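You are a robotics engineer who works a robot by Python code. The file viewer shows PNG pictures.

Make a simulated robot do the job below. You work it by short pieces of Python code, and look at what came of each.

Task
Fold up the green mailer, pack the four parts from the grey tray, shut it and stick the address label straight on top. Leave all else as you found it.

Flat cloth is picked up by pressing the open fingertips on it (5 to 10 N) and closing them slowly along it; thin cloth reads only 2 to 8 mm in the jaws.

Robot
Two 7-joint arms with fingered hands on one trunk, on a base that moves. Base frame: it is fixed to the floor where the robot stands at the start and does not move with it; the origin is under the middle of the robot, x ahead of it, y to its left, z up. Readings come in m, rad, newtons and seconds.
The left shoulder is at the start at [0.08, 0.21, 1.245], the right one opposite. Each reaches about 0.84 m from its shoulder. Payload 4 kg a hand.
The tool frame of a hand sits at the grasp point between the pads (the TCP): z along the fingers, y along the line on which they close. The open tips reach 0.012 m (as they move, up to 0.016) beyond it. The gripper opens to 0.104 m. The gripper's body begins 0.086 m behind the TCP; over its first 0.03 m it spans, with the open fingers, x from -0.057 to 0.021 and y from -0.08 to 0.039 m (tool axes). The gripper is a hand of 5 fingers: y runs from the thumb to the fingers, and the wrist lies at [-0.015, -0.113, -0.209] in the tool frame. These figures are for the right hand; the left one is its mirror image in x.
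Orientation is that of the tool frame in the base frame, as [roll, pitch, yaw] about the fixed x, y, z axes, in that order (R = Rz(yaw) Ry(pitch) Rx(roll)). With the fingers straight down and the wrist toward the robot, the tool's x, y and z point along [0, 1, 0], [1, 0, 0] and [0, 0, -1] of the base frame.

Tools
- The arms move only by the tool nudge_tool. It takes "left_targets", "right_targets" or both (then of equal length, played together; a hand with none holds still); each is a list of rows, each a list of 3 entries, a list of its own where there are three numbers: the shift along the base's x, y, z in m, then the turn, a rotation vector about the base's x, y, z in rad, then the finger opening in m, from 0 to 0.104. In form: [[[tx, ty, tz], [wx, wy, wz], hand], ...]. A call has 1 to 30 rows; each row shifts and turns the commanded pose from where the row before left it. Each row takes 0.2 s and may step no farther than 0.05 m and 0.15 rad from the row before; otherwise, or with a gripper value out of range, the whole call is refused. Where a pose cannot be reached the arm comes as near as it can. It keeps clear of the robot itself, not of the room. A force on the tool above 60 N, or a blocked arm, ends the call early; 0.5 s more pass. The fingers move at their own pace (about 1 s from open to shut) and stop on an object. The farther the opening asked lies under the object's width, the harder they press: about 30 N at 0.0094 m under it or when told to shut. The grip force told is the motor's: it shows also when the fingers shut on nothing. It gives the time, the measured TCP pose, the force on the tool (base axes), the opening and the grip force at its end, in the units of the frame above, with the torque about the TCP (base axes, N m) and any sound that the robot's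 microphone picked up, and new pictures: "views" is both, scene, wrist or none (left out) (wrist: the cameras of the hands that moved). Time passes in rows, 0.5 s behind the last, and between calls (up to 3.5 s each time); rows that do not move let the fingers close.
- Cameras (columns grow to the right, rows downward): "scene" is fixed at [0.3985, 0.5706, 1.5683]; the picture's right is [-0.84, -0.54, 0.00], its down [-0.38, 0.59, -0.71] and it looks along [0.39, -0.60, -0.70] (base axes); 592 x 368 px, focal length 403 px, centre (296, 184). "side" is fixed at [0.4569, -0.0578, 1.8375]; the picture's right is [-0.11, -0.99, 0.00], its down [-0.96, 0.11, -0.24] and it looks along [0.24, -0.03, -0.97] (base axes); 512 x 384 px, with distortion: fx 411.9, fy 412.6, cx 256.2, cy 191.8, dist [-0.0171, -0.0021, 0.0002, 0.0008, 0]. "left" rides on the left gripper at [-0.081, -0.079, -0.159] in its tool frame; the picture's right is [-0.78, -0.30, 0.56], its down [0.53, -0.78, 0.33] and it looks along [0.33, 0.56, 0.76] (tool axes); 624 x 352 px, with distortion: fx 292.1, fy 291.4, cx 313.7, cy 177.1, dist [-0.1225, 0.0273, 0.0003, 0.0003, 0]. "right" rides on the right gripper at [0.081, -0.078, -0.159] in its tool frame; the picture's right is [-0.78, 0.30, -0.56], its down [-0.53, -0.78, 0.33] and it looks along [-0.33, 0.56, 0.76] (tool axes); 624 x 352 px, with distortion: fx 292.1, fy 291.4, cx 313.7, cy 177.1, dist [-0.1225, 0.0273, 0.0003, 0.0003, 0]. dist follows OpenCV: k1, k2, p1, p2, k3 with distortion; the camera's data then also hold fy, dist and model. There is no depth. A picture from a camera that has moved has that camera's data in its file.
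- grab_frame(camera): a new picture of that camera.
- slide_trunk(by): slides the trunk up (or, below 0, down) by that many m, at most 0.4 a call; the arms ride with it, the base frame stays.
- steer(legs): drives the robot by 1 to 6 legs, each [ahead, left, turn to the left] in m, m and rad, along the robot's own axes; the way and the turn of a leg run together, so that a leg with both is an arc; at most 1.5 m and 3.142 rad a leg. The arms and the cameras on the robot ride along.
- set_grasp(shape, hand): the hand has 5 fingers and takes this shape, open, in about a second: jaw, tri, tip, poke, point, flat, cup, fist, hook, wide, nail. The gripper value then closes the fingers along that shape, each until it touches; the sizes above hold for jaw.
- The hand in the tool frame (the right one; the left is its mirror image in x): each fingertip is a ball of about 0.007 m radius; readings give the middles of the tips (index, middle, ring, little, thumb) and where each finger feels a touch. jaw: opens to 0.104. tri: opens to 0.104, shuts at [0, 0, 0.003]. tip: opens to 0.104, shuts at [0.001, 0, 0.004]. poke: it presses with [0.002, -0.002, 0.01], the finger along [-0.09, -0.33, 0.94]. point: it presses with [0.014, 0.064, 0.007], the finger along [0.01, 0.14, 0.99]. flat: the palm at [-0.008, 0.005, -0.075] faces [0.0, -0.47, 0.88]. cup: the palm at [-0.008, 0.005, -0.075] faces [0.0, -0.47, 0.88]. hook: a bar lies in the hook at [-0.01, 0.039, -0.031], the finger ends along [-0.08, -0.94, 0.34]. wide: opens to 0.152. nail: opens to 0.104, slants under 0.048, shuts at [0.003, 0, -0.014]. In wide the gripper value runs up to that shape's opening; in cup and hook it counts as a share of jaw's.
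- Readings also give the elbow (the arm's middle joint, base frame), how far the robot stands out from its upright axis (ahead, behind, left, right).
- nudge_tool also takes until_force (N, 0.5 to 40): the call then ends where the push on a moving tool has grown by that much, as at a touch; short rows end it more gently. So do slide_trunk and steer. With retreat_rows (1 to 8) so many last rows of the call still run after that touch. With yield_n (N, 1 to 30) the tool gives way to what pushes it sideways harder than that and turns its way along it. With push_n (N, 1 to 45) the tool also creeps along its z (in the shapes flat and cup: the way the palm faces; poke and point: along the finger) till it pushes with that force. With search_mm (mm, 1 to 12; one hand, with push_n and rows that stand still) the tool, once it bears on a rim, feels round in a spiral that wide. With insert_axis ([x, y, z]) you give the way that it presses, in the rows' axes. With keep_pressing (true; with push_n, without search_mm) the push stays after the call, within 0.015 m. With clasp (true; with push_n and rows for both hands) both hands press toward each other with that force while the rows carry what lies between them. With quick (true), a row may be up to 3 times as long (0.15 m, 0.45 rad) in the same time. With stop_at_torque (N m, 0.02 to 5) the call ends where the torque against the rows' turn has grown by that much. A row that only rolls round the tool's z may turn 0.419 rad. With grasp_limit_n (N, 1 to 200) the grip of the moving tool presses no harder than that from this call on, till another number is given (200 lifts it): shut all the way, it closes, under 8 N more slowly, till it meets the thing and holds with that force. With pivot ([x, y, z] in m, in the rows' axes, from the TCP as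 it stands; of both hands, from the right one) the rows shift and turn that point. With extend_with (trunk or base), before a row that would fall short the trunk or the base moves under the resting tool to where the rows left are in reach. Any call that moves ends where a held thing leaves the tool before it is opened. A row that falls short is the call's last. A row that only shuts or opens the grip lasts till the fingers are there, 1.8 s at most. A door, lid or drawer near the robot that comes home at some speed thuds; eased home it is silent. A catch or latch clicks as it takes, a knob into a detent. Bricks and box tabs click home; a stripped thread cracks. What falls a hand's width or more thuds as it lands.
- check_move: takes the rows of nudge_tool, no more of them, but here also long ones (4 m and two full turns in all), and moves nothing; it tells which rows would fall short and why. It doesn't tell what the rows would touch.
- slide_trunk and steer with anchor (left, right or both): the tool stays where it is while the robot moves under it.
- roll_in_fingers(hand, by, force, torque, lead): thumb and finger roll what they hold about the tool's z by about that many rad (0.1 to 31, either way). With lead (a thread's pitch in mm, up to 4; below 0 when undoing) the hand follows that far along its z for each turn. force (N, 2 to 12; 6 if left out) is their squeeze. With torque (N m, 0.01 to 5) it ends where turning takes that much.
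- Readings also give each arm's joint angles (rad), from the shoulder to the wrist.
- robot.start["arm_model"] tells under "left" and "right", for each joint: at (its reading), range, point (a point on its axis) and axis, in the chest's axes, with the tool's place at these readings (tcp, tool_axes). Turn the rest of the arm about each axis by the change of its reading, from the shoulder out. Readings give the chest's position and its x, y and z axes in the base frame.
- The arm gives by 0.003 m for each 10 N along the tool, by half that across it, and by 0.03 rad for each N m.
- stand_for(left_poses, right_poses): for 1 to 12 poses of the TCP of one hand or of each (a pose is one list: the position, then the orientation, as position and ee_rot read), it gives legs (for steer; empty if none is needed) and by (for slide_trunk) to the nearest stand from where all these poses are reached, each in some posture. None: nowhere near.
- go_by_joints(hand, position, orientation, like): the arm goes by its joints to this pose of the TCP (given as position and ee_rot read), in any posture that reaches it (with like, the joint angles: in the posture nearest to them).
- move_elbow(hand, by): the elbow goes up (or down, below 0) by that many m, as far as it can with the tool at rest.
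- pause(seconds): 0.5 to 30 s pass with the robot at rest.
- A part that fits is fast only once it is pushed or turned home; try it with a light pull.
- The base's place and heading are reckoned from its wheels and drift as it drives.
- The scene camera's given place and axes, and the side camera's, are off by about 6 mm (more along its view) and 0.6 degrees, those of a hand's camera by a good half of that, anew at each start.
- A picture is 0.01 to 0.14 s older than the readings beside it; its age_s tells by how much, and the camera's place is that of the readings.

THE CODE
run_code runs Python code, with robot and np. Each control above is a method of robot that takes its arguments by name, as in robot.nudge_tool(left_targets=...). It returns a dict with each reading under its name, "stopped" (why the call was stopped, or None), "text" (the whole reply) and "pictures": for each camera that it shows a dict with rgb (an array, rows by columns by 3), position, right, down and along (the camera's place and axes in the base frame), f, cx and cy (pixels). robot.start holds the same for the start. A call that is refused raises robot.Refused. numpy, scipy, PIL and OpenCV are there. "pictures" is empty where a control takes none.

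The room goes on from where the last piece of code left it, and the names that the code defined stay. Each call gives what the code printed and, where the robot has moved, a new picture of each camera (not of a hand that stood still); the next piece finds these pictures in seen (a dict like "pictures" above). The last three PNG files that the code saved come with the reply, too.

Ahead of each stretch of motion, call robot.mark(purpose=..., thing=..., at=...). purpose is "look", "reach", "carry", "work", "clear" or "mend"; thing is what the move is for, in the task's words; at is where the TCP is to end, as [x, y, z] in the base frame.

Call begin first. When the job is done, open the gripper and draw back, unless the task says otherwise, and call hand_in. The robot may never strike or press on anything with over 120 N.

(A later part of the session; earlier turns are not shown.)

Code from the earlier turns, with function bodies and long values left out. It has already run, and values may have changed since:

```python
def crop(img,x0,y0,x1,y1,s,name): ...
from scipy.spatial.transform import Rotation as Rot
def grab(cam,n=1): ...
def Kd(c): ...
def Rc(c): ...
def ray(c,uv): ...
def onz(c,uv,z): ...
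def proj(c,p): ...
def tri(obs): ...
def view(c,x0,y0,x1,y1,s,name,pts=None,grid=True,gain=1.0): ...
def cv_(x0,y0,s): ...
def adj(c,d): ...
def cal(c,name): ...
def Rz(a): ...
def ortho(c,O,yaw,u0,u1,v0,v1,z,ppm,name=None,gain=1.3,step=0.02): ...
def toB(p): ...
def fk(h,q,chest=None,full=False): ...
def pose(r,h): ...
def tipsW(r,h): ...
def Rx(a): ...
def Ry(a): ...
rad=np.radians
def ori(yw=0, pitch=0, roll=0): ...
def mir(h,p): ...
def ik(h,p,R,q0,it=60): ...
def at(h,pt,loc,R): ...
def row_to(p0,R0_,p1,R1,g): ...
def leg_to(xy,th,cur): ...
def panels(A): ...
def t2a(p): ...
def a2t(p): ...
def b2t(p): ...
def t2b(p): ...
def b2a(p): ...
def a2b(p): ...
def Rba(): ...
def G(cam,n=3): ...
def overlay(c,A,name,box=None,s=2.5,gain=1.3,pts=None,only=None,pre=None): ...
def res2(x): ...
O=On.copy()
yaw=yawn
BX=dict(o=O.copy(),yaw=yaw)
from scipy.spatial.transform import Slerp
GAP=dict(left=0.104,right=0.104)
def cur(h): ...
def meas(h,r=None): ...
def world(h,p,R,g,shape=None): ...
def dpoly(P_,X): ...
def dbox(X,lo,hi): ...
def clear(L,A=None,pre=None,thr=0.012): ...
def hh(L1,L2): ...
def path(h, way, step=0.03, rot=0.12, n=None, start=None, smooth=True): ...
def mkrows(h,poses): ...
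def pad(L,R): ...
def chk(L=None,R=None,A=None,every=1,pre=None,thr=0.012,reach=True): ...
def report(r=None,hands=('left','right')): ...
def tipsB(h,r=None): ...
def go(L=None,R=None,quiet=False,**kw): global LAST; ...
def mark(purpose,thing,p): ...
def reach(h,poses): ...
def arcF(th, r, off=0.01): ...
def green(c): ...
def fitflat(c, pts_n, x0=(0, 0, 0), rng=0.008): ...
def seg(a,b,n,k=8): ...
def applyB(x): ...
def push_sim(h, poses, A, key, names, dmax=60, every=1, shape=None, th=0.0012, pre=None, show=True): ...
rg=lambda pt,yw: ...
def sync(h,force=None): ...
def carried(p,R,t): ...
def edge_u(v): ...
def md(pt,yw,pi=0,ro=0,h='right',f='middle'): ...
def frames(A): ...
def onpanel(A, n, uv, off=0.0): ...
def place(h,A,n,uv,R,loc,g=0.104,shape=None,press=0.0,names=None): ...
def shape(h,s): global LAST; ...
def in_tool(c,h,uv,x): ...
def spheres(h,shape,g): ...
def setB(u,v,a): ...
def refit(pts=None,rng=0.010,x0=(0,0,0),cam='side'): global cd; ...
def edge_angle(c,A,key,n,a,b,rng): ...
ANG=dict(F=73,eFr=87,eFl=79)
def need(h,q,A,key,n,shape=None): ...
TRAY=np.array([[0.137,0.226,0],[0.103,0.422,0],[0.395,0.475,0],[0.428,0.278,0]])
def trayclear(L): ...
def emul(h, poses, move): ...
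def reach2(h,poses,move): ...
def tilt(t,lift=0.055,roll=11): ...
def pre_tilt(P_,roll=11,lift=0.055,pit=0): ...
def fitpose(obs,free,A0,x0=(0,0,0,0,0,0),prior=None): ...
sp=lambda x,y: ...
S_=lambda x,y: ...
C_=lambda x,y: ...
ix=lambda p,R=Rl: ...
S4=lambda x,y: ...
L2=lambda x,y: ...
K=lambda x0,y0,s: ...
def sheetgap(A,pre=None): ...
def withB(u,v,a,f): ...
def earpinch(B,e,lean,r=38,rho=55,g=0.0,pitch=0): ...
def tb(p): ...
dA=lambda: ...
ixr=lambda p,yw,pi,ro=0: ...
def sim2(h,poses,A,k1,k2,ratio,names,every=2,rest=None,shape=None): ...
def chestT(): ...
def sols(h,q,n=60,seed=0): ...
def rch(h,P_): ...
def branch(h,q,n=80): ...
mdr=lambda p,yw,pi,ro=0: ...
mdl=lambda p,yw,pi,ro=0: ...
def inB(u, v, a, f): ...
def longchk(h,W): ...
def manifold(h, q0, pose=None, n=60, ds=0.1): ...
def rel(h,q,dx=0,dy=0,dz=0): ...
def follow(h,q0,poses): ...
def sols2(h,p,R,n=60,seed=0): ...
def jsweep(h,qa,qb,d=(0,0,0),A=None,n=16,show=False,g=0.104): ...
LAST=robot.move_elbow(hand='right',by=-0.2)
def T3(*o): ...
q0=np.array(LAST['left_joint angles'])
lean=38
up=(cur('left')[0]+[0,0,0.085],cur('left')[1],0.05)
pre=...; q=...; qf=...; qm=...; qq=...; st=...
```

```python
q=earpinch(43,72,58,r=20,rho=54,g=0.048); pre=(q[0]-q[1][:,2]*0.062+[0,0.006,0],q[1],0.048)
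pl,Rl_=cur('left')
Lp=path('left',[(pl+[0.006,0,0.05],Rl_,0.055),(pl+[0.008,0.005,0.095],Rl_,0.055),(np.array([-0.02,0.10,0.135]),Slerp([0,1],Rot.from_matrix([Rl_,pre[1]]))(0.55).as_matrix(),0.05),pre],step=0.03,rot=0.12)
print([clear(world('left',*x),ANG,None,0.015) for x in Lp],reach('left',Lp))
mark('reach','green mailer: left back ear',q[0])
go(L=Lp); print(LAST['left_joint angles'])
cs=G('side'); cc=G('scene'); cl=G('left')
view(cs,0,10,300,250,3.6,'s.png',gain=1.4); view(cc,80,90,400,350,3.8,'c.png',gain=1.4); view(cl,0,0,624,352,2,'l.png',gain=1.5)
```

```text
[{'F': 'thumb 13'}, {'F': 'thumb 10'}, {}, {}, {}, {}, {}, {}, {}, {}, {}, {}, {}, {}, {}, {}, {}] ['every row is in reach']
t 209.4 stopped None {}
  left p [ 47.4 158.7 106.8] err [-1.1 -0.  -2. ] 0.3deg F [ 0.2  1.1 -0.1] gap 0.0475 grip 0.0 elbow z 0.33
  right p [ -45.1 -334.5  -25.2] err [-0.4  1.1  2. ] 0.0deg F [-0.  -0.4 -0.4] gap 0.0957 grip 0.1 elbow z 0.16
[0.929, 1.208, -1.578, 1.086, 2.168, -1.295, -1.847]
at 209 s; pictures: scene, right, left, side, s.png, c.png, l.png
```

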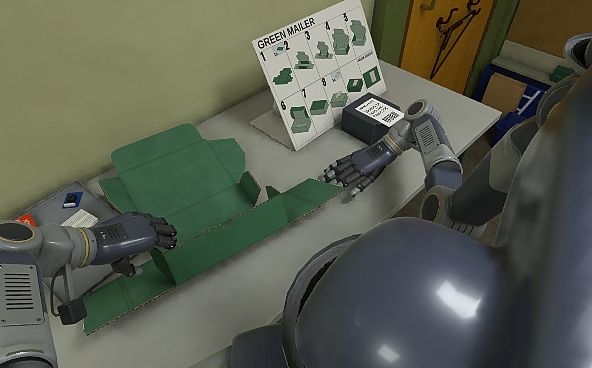

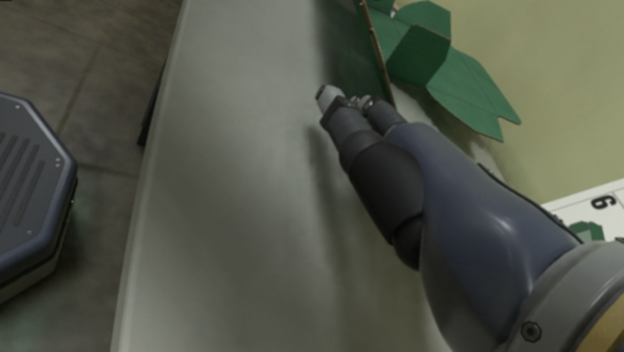

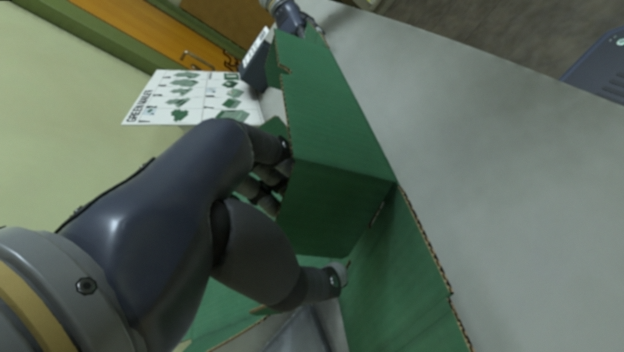

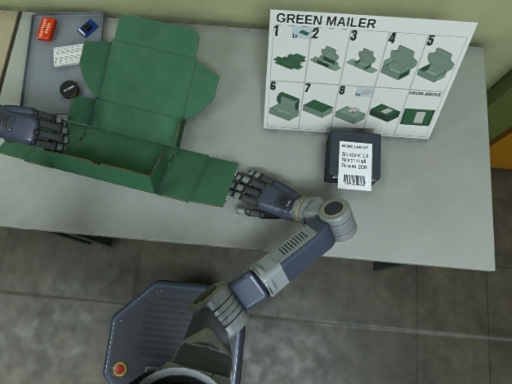

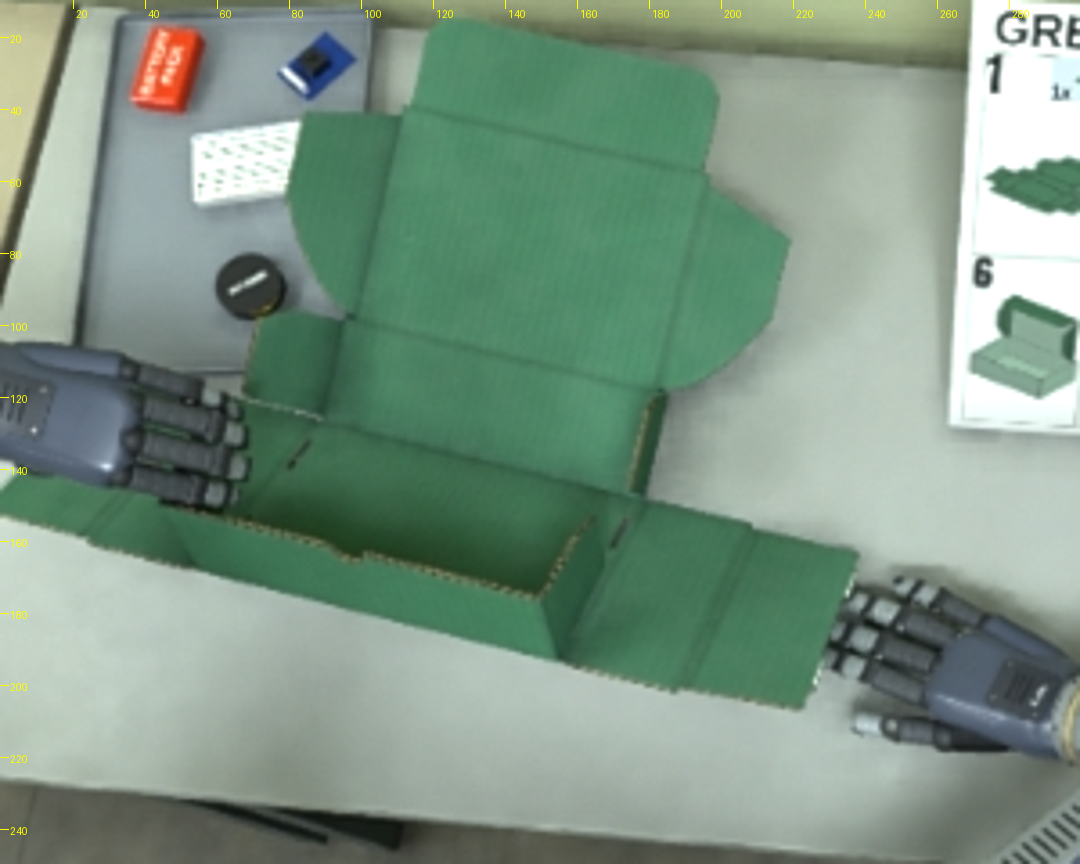

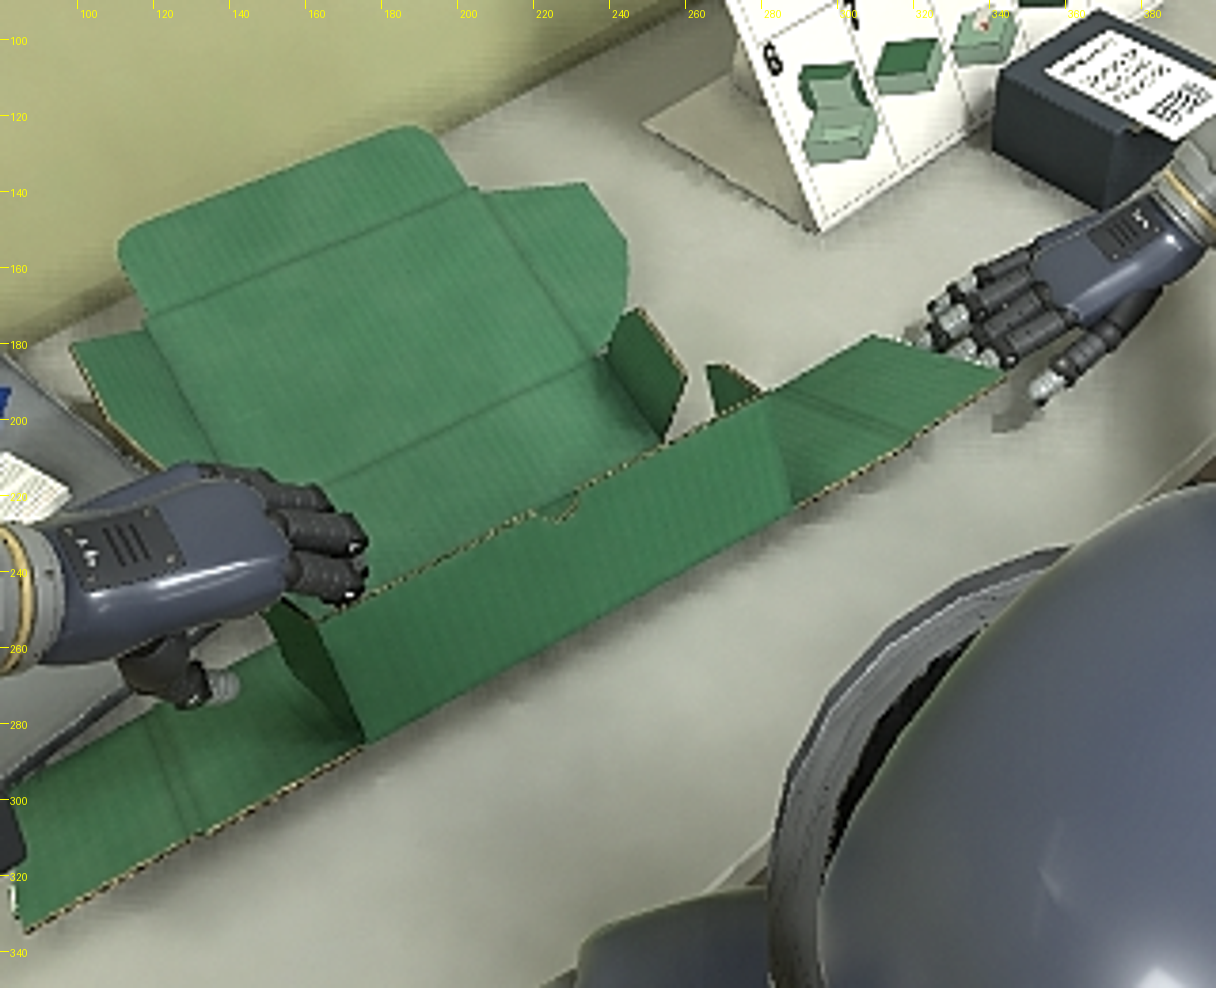

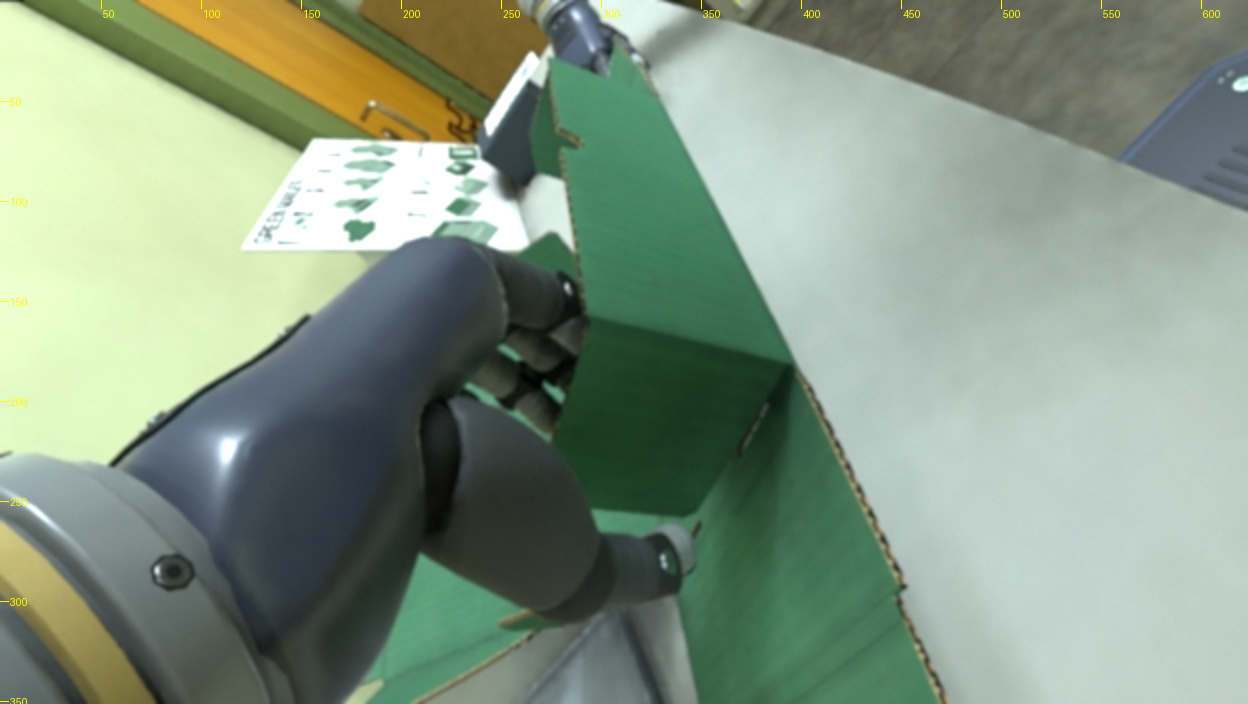

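```python
a,b,c_=K(0,10,3.6),K(80,90,3.8),K(0,0,2)
obs=[(cs,'L',(308,111),a(405,107)),(cs,'L',(308,-111),a(708,175)),(cs,'L',(154,111),a(355,316)),(cs,'L',(154,-111),a(660,390)),(cs,'Dl',(279,178),a(302,113)),(cs,'Dr',(279,-178),a(791,240)),(cs,'Ir',(73,-278),a(858,552)),(cs,'Ir',(-73,-278),a(803,708)),
(cs,'F',(-154,-120),a(540,597)),(cs,'F',(-154,120),a(160,503)),(cs,'base',(-79,-123),a(560,660)),(cs,'base',(-79,123),a(190,566)),(cs,'base',(79,-123),a(645,497)),(cs,'base',(79,123),a(325,420)),(cs,'eFr',(-136,-195),a(596,515)),
(cc,'L',(308,111),b(142,320)),(cc,'L',(308,-111),b(476,187)),(cc,'Dl',(279,178),b(70,344)),(cc,'Dr',(279,-178),b(585,183)),(cc,'Ir',(73,-278),b(875,335)),(cc,'Ir',(-73,-278),b(1007,374)),(cc,'base',(-79,123),b(364,745)),(cc,'base',(-79,-123),b(793,507)),(cc,'F',(-154,120),b(324,620)),(cc,'F',(-154,-120),b(770,397)),(cc,'Il',(-73,278),b(26,933)),(cc,'eBr',(136,-195),b(686,378)),(cc,'T',(377,0),b(262,170)),
(cl,'F',(-154,120),c_(588,317)),(cl,'base',(-79,123),c_(796,363)),(cl,'Sl',(-79,198),c_(905,587))]
A2,pre2,x2=fitpose(obs,['F','B','L','Sl','Sr','Dl','eBr'],dict(ANG),x0=(60,0,30,-2,25,-10))
A2={k:float(v) for k,v in A2.items()}
for n,uv in[('base',(79,123)),('base',(79,-123)),('base',(-79,123)),('base',(-79,-123)),('Il',(73,278)),('Il',(-73,278)),('Ir',(73,-278)),('Ir',(-73,-278)),('T',(377,90)),('T',(377,-90)),('L',(154,111)),('Dr',(279,-178))]:
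    P_=pre2(onpanel(A2,n,np.array(uv)/1000)); print(n,uv,np.round(P_*1000),'table',np.round(toB(b2t(P_))*1000))
print(np.round(tipsB('left')*1000)); print(np.round(tipsB('right')*1000))
overlay(cs,A2,'s.png',(0,0,300,250),3.6,gain=1.4,pre=pre2)
overlay(cc,A2,'c.png',(0,100,400,368),3.2,gain=1.4,pre=pre2)
ortho(cs,O,yaw,-0.05,0.52,0.1,0.56,0.011,2000,'o.png')
```

```text
pose [ 41.8  20.2  40.2   0.4  28.  -10.1] {'F': np.float64(77.7), 'B': np.float64(43.9), 'L': np.float64(1.2), 'Sl': np.float64(-2.0), 'Sr': np.float64(2.4), 'Dl': np.float64(48.6), 'eBr': np.float64(53.1)} rms 2.78
base (79, 123) [131. 129.   2.] table [130. 248.   1.]
base (79, -123) [  87. -113.    0.] table [92.  5. -1.]
base (-79, 123) [ -6. 154.  76.] table [ -8. 269.  75.]
base (-79, -123) [-50. -88.  74.] table [-46.  26.  73.]
Il (73, 278) [151. 283.   1.] table [146. 403.  -0.]
Il (-73, 278) [ 25. 306.  69.] table [ 19. 422.  68.]
Ir (73, -278) [  57. -265.    8.] table [  65. -147.    7.]
Ir (-73, -278) [ -69. -242.   76.] table [ -62. -128.   75.]
T (377, 90) [407.  45.  88.] table [407. 171.  87.]
T (377, -90) [ 375. -132.   87.] table [379.  -7.  86.]
L (154, 111) [201. 104.  22.] table [200. 225.  21.]
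Dr (279, -178) [ 266. -202.   59.] table [272. -79.  58.]
[[ 36. 129. 109.]
 [ 52. 127. 113.]
 [ 68. 124. 120.]
 [ 80. 123. 135.]
 [ 55. 188.  97.]]
[[ -22. -249.   21.]
 [   3. -248.   13.]
 [  20. -265.   20.]
 [  31. -296.   26.]
 [ -66. -278.   33.]]
at 209 s; pictures: s.png, c.png, o.png
```

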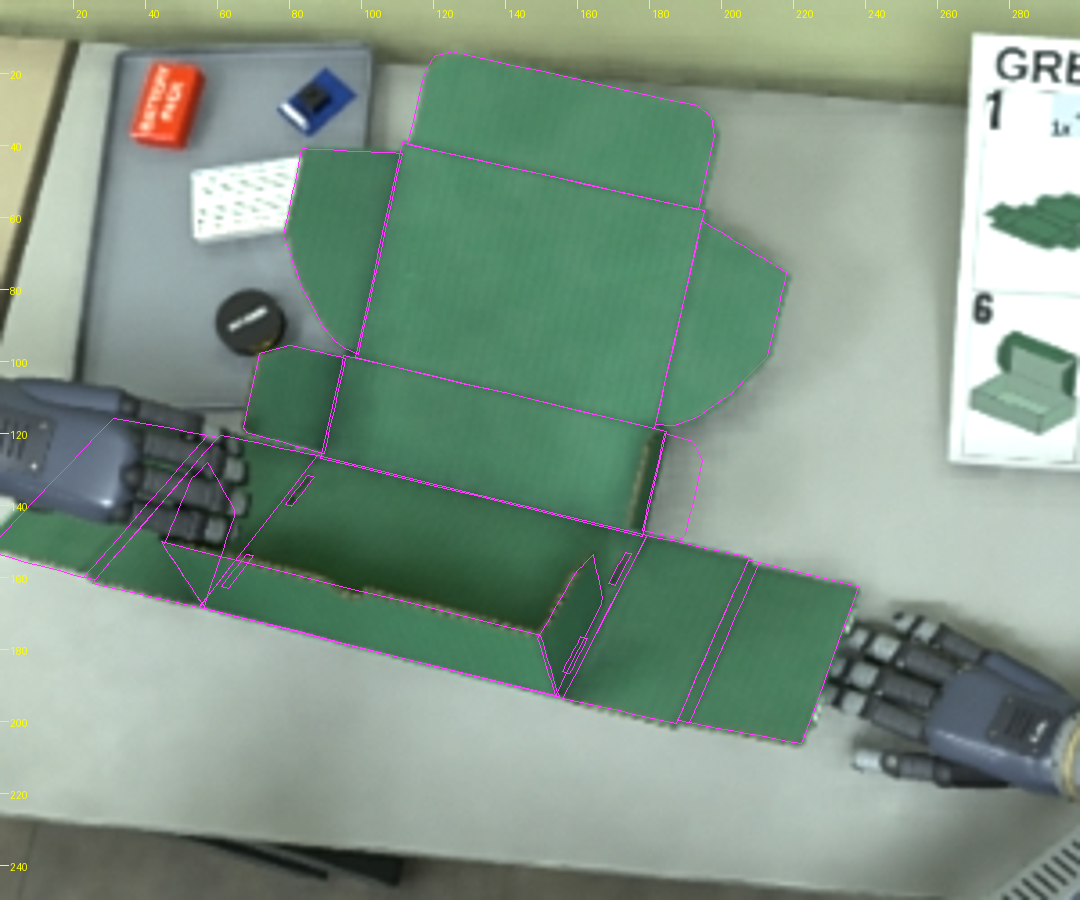

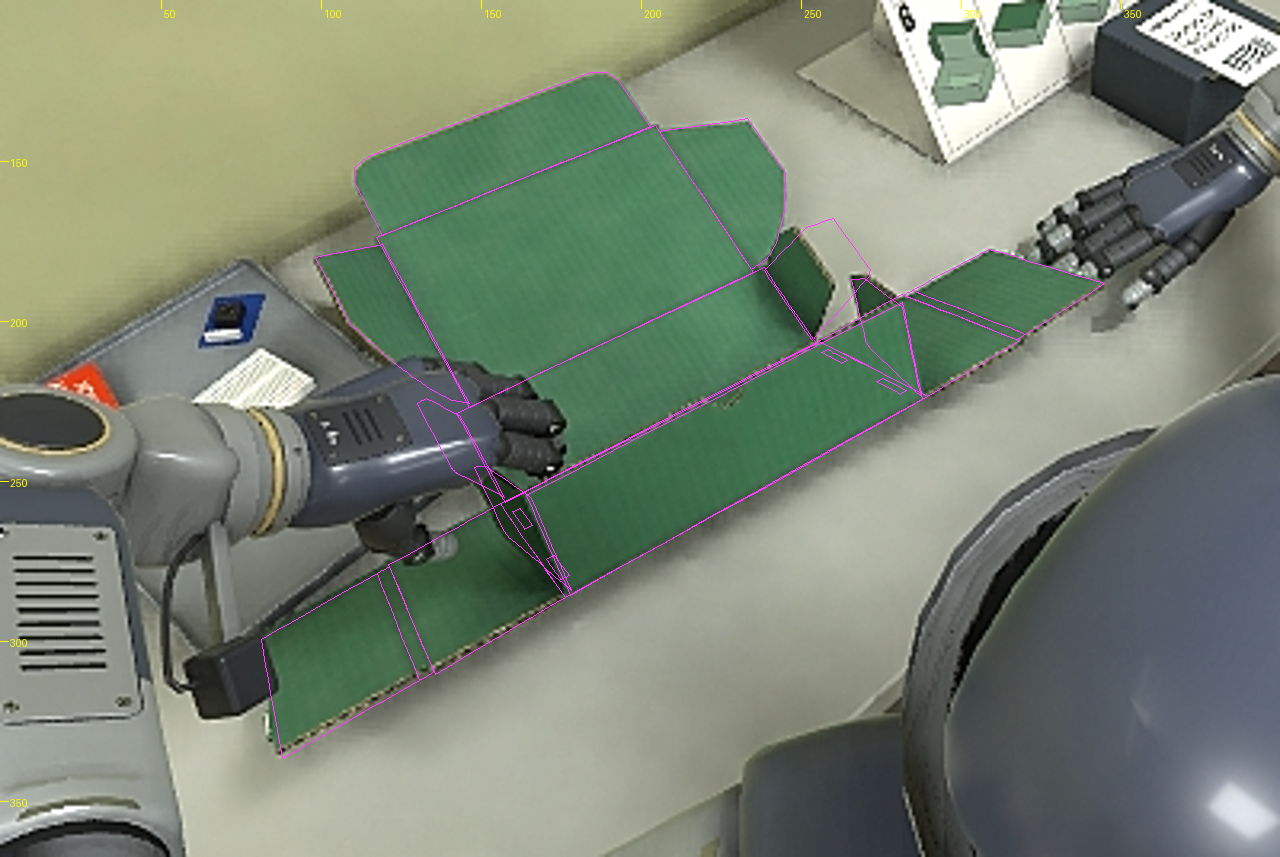

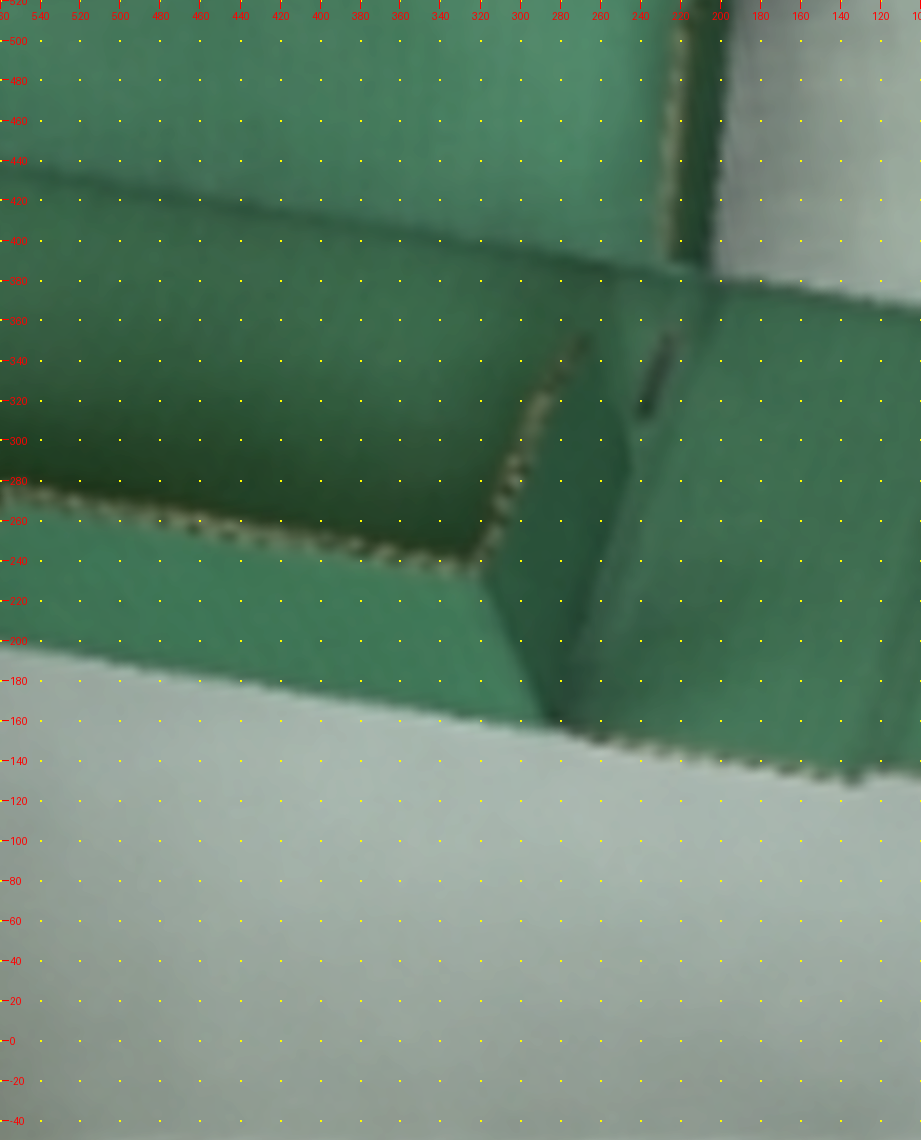

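```python
print(TRAY)
view(cs,10,0,120,140,8,'s.png',gain=1.5)
view(cc,0,170,180,330,6,'c.png',gain=1.5)
view(cl,150,200,450,352,4,'l.png',gain=1.8)
```

```text
[[0.137 0.226 0.   ]
 [0.103 0.422 0.   ]
 [0.395 0.475 0.   ]
 [0.428 0.278 0.   ]]
at 209 s; pictures: s.png, c.png, l.png
```

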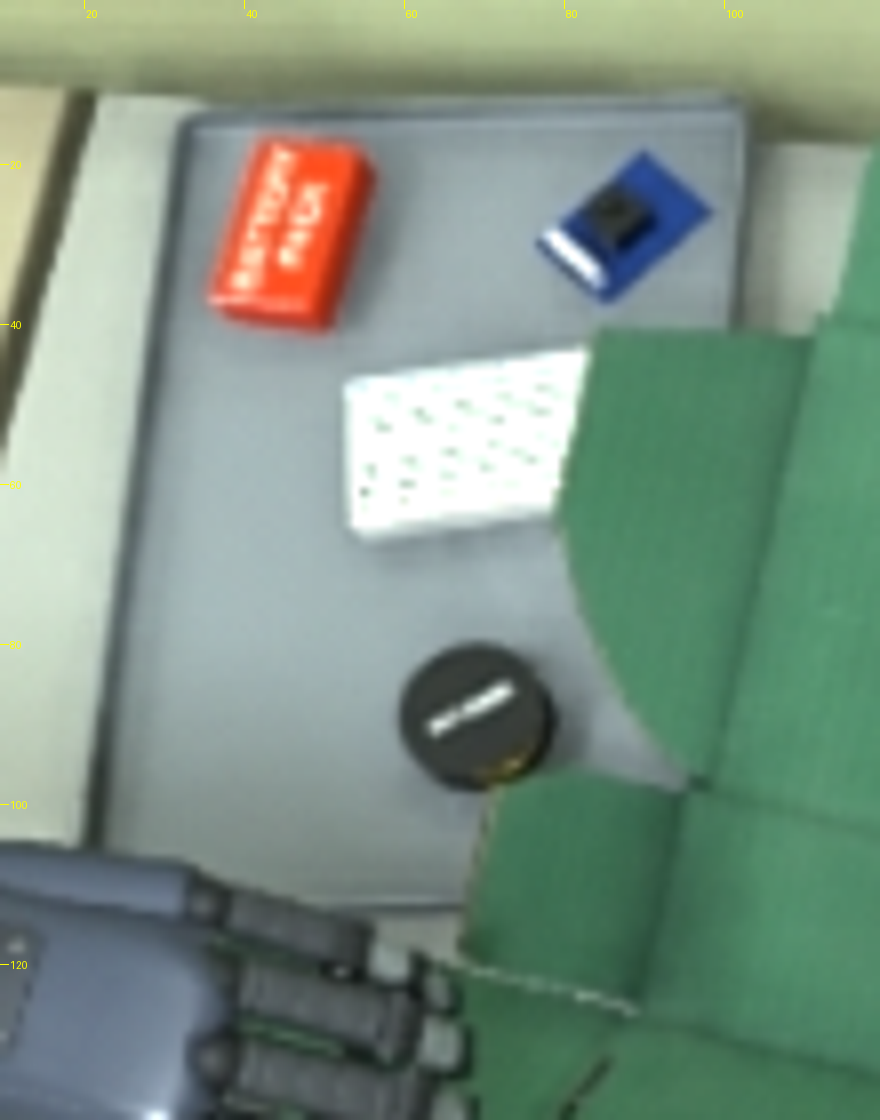

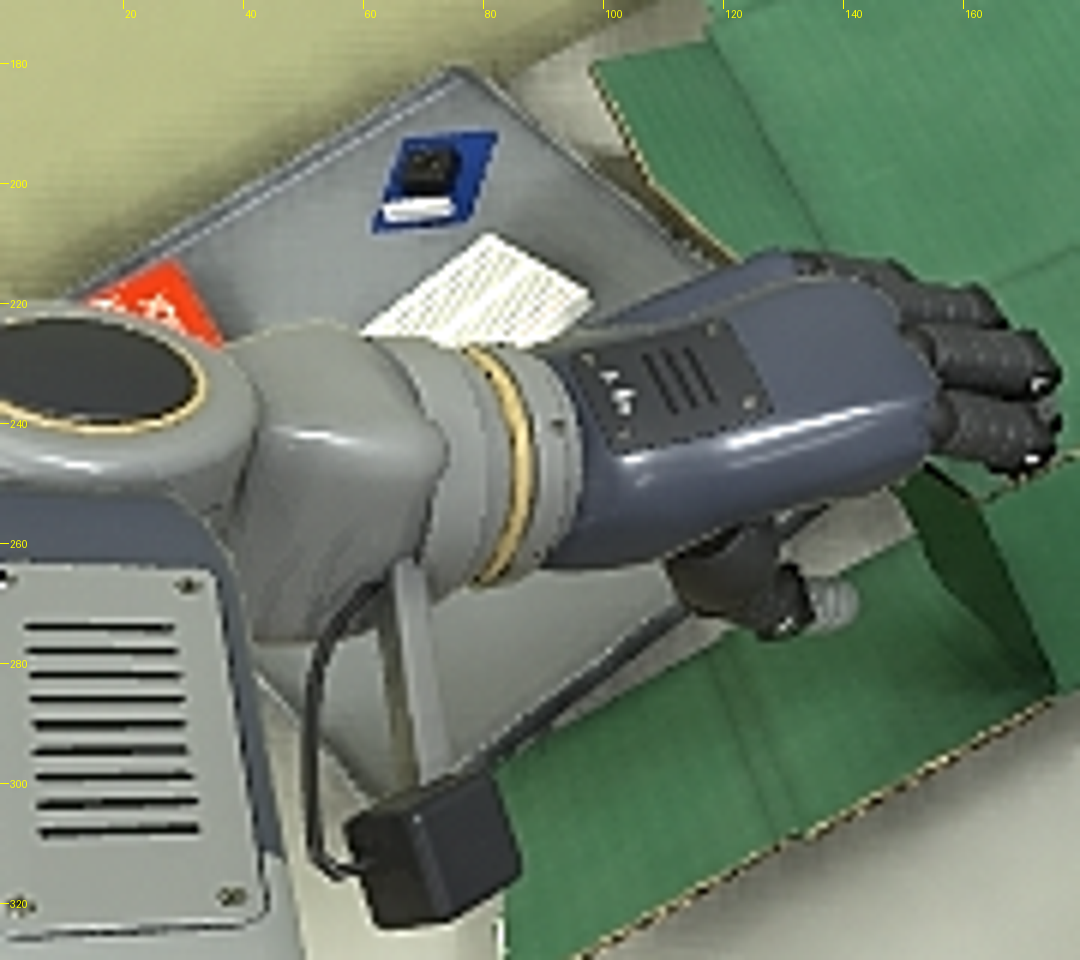

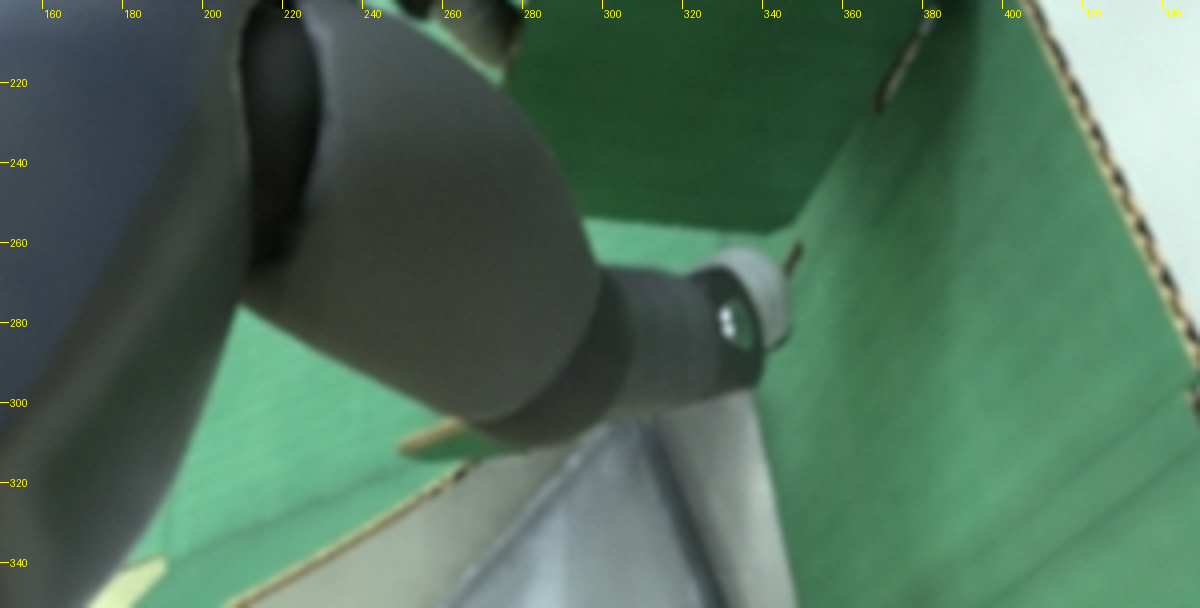

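```python
zt=O[2]+0.011
f=lambda c,px:np.round(toB(onz(c,px,zt))*1000)
a8,c6,l4=K(10,0,8),K(0,170,6),K(150,200,4)
print('now  far-L',f(cs,a8(183,112)),'far-R',f(cs,a8(748,96)),f(cc,c6(460,65)),'near-R',f(cl,l4(640,415)),'near edge',f(cs,a8(400,905)),f(cc,c6(560,715)),'left edge',f(cs,a8(92,830)))
old=K(0,0,2.5); print('old  far-L',f(cs,old(63,76)),'far-R',f(cs,old(243,62)),'near-L',f(cs,old(52,329)),'near-R',f(cs,old(243,316)))
for h in('left','right'):
    W=world(h,*meas(h),GAP[h]); print(h,clear(W,A2,pre2,0.02))
print(LAST['left_touch'],LAST['right_touch'])
```

```text
now  far-L [444. 463.  11.] far-R [466. 268.  11.] [463. 269.  11.] near-R [163. 241.  11.] near edge [158. 324.  11.] [146. 376.  11.] left edge [176. 431.  11.]
old  far-L [391. 472.  11.] far-R [424. 277.  11.] near-L [100. 415.  11.] near-R [131. 221.  11.]
left {'F': 'index 3', 'eFl': 'index 9'}
right {'table': 'middle 12', 'Ir': 'ring 4'}
Traceback (most recent call last):
  File "code137", line 8, in <module>
    print(LAST['left_touch'],LAST['right_touch'])
          ~~~~^^^^^^^^^^^^^^
KeyError: 'left_touch'
at 209 s; pictures: none, as the robot has not moved
```

```python
TRAY0=TRAY.copy(); TRAY=np.array([[0.165,0.237,0],[0.144,0.434,0],[0.445,0.465,0],[0.467,0.268,0]])
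A2['eBr']=83
Rb=Rz(rad(x2[5]))@Ry(rad(x2[4]))@Rx(rad(x2[3])); tb0=x2[:3]/1000
pl,Rl_=cur('left'); M=frames(A2)['eFl']
loc=Rb.T@(pl-tb0); print('TCP on ear',np.round((loc-M[:3,3])@M[:3,:3]*1000,1))
print('tips on ear',np.round((((tipsB('left')-tb0)@Rb)-M[:3,3])@M[:3,:3]*1000).tolist())
print('hand y in ear frame',np.round(M[:3,:3].T@Rb.T@Rl_[:,1],2))
view(cl,220,100,420,290,5,'l.png',gain=1.8); overlay(cl,A2,'l.png',(200,80,470,330),4,gain=1.8,pre=pre2)
```

```text
TCP on ear [-123.8  164.3  -11.1]
tips on ear [[-122.0, 152.0, 19.0], [-130.0, 166.0, 21.0], [-142.0, 179.0, 23.0], [-160.0, 187.0, 23.0], [-112.0, 174.0, -40.0]]
hand y in ear frame [-0.21 -0.28  0.94]
at 209 s; pictures: l.png
```

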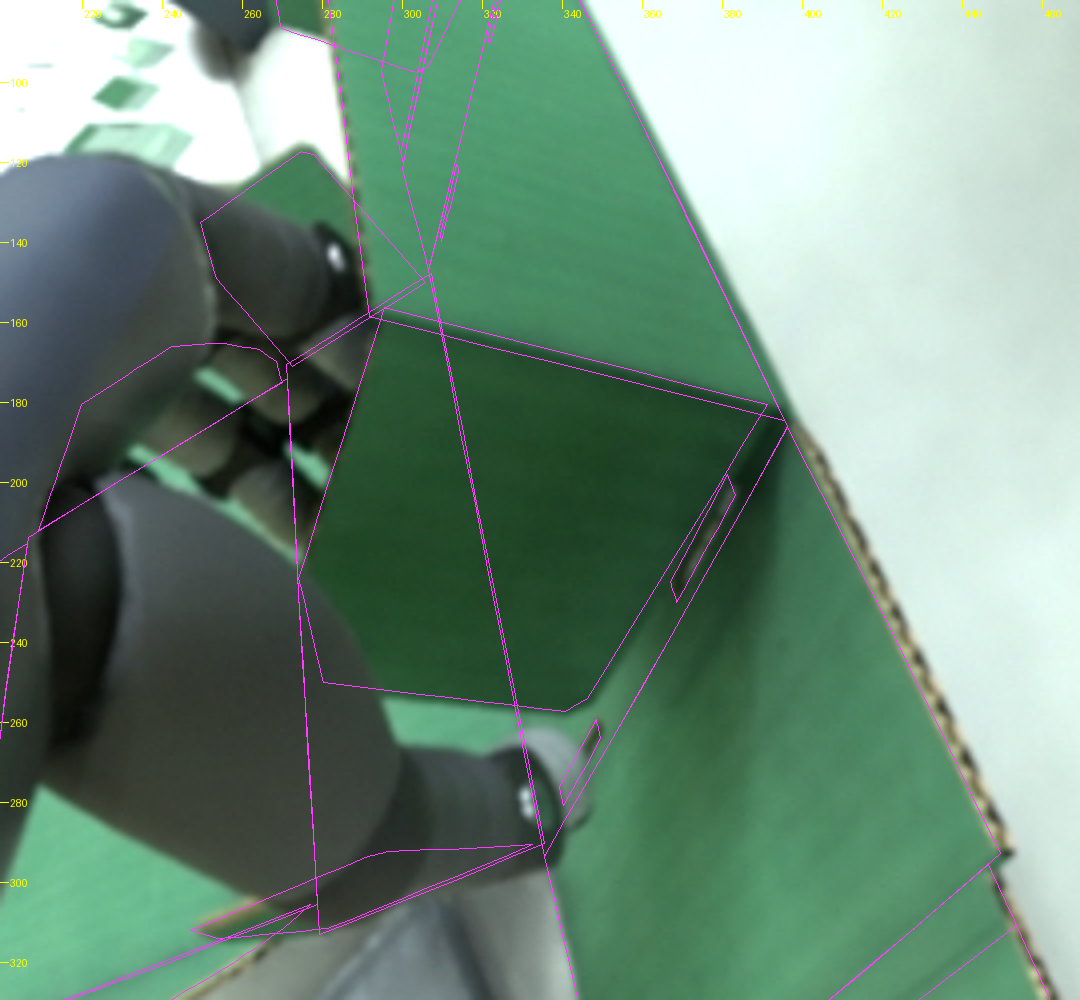

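```python
nrm=Rb@M[:3,2]; pg=pl+0.010*nrm; locg=Rb.T@(pg-tb0)
def boxpose(u,v,a,pitch):
    # box at table (u,v,a) when flat, pitched about its back crease -> (R,t) in the present box frame
    Rf=Rz(yaw+rad(a)-BX['yaw']); o=tb((u,v,-1)); h=np.array([0.079,0,-0.0015]); Rp_=Ry(rad(pitch))
    return Rf@Rp_, o+Rf@(h-Rp_@h)
R1,t1=boxpose(0,105,-3,24); R2,t2=boxpose(0,105,-3,0)
qa=(pg,Rl_,0.0); qb=(R1@locg+t1,Rz(rad(2))@Ry(rad(-2))@Rl_,0.0); qc=(R2@locg+t2,Rz(rad(2))@Ry(rad(-10))@Rl_,0.0)
print(np.round(pg*1000),np.round(qb[0]*1000),np.round(qc[0]*1000),rch('left',[qa,qb,qc]))
pr,Rr=cur('right')
Rp=path('right',[(pr+[-0.02,-0.012,0],Rr,0.104),(pr+[-0.072,-0.022,0],Rr,0.104)],n=3)
print(rch('right',Rp),[clear(world('right',*x),A2,pre2,0.015) for x in Rp])
mark('mend','green mailer: tipped back against the tray',qb[0])
go(L=[(pl+0.003*nrm,Rl_,0.036),(pl+0.007*nrm,Rl_,0.022),(pg,Rl_,0.012)],R=Rp,quiet=True)
go(L=[qa]); print(np.round(tipsB('left')*1000))
cs=G('side'); overlay(cs,A2,'s.png',(0,0,300,250),3.6,gain=1.4,pre=pre2)
cl=G('left'); overlay(cl,A2,'l.png',None,2,gain=1.6,pre=pre2)
```

```text
[ 49. 149. 108.] [ -6. 118.  98.] [-38. 120.  52.] every row is in reach
every row is in reach [{'table': 'middle 10'}, {'table': 'middle 10'}, {'table': 'middle 10'}]
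t 212.3 stopped None {'left_mean force': [-0.18, -0.04, 0.2], 'left_touch': [[-0.0075, 0.0009, 0.0032], [0.0104, -0.0001, 0.0011], [0.0285, -0.001, 0.0002], None, [0.0001, -0.0033, 0.0037]], 'right_mean force': [-0.19, -0.07, -0.1]}
  left p [ 48.6 148.3 108.3] err [ 0.  -0.4  0.1] 0.3deg F [ 0.5 -0.  -0.2] gap 0.0003 grip 29.8 elbow z 0.33
  right p [-117.3 -359.6  -25.4] err [-0.6 -2.   1.8] 0.0deg F [ 0.1  0.  -0.1] gap 0.0957 grip 0.0 elbow z 0.14
[[ 41. 143. 105.]
 [ 59. 140. 109.]
 [ 75. 141. 115.]
 [ 87. 142. 129.]
 [ 50. 153. 103.]]
at 213 s; pictures: scene, right, left, side, s.png, l.png
```

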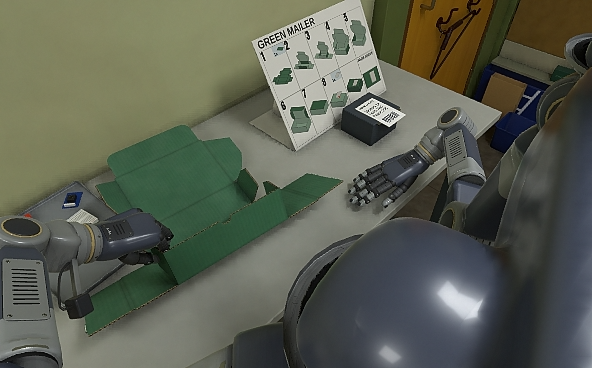

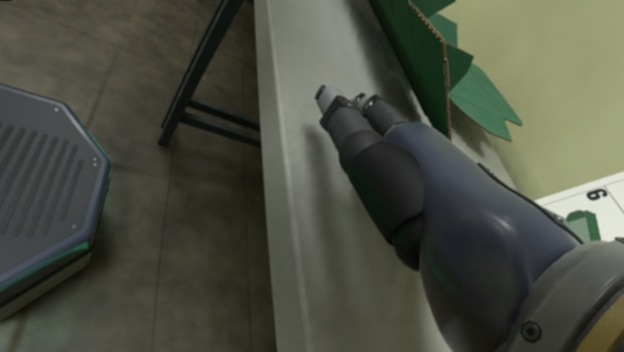

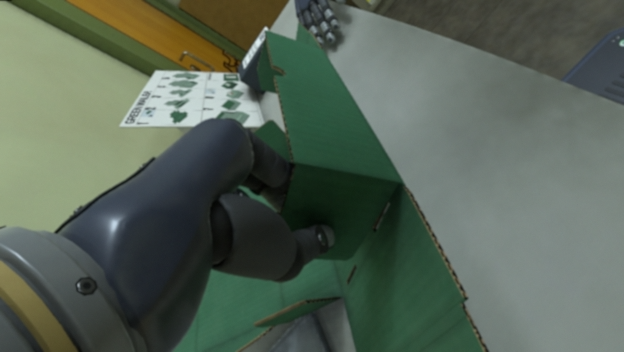

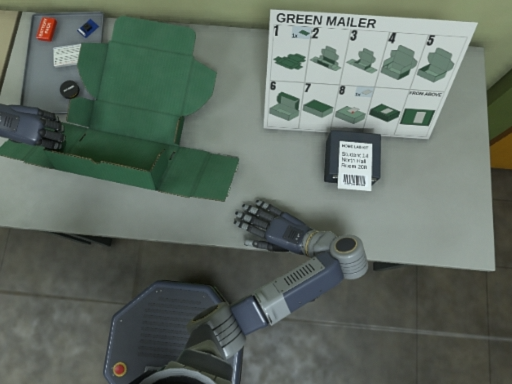

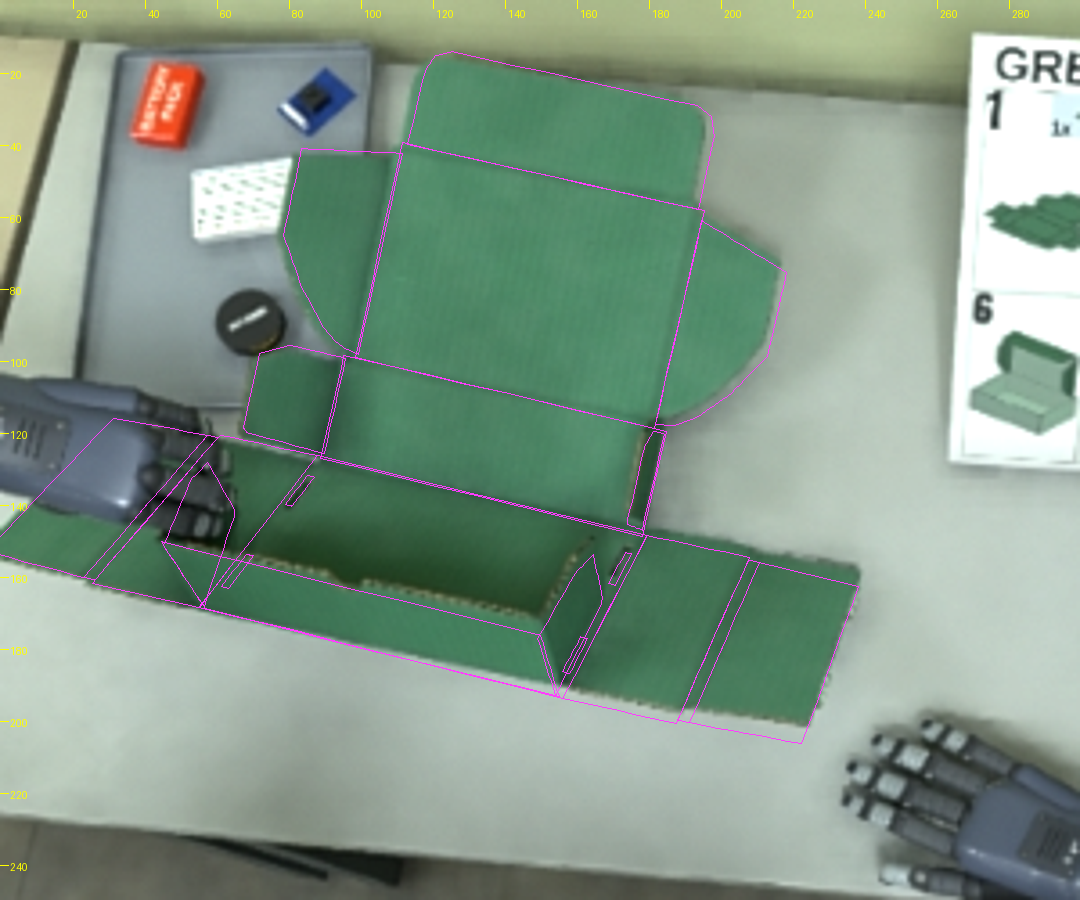

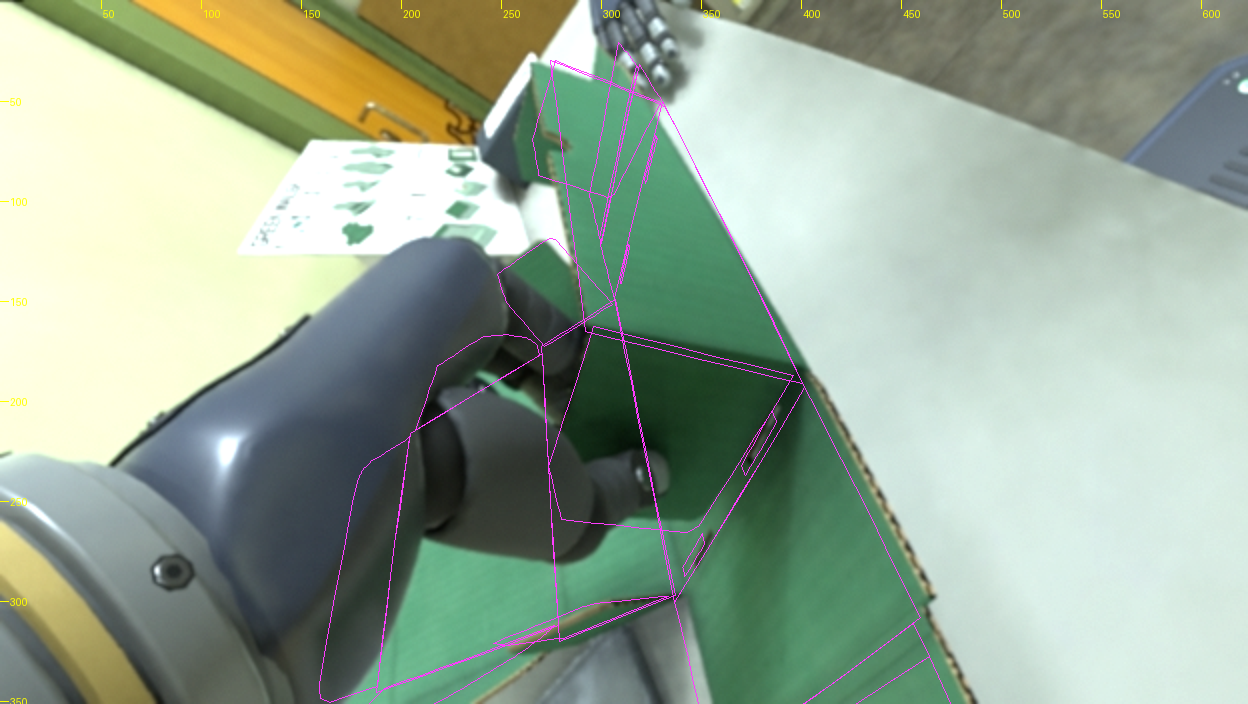

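```python
Lp=path('left',[(pg+[-0.012,-0.002,-0.008],Ry(rad(-2))@Rl_,0.0),qb],step=0.013)
go(L=Lp)
cs=G('side'); cc=G('scene'); preb=lambda P_:P_@R1.T+t1
overlay(cs,ANG,'s.png',(0,0,300,250),3.6,gain=1.4,pre=preb); overlay(cc,ANG,'c.png',(0,100,420,368),3,gain=1.4,pre=preb)
```

```text
t 214.2 stopped None {'left_touch': [[-0.0058, 0.0024, 0.0038], [0.0103, -0.0001, 0.0011], [0.0263, -0.0025, -0.0011], None, [-0.0009, -0.0023, 0.0033]]}
  left p [ -4.9 116.4  97.4] err [ 0.7 -1.4 -0.5] 0.3deg F [ 0.1  0.4 -0.9] gap 0.0003 grip 29.9 elbow z 0.31
  right p [-117.1 -358.   -25.3] err [-0.4 -0.4  1.9] 0.0deg F [ 0.5 -0.   0.5] gap 0.0957 grip 0.0 elbow z 0.15
at 214 s; pictures: scene, left, side, s.png, c.png
```

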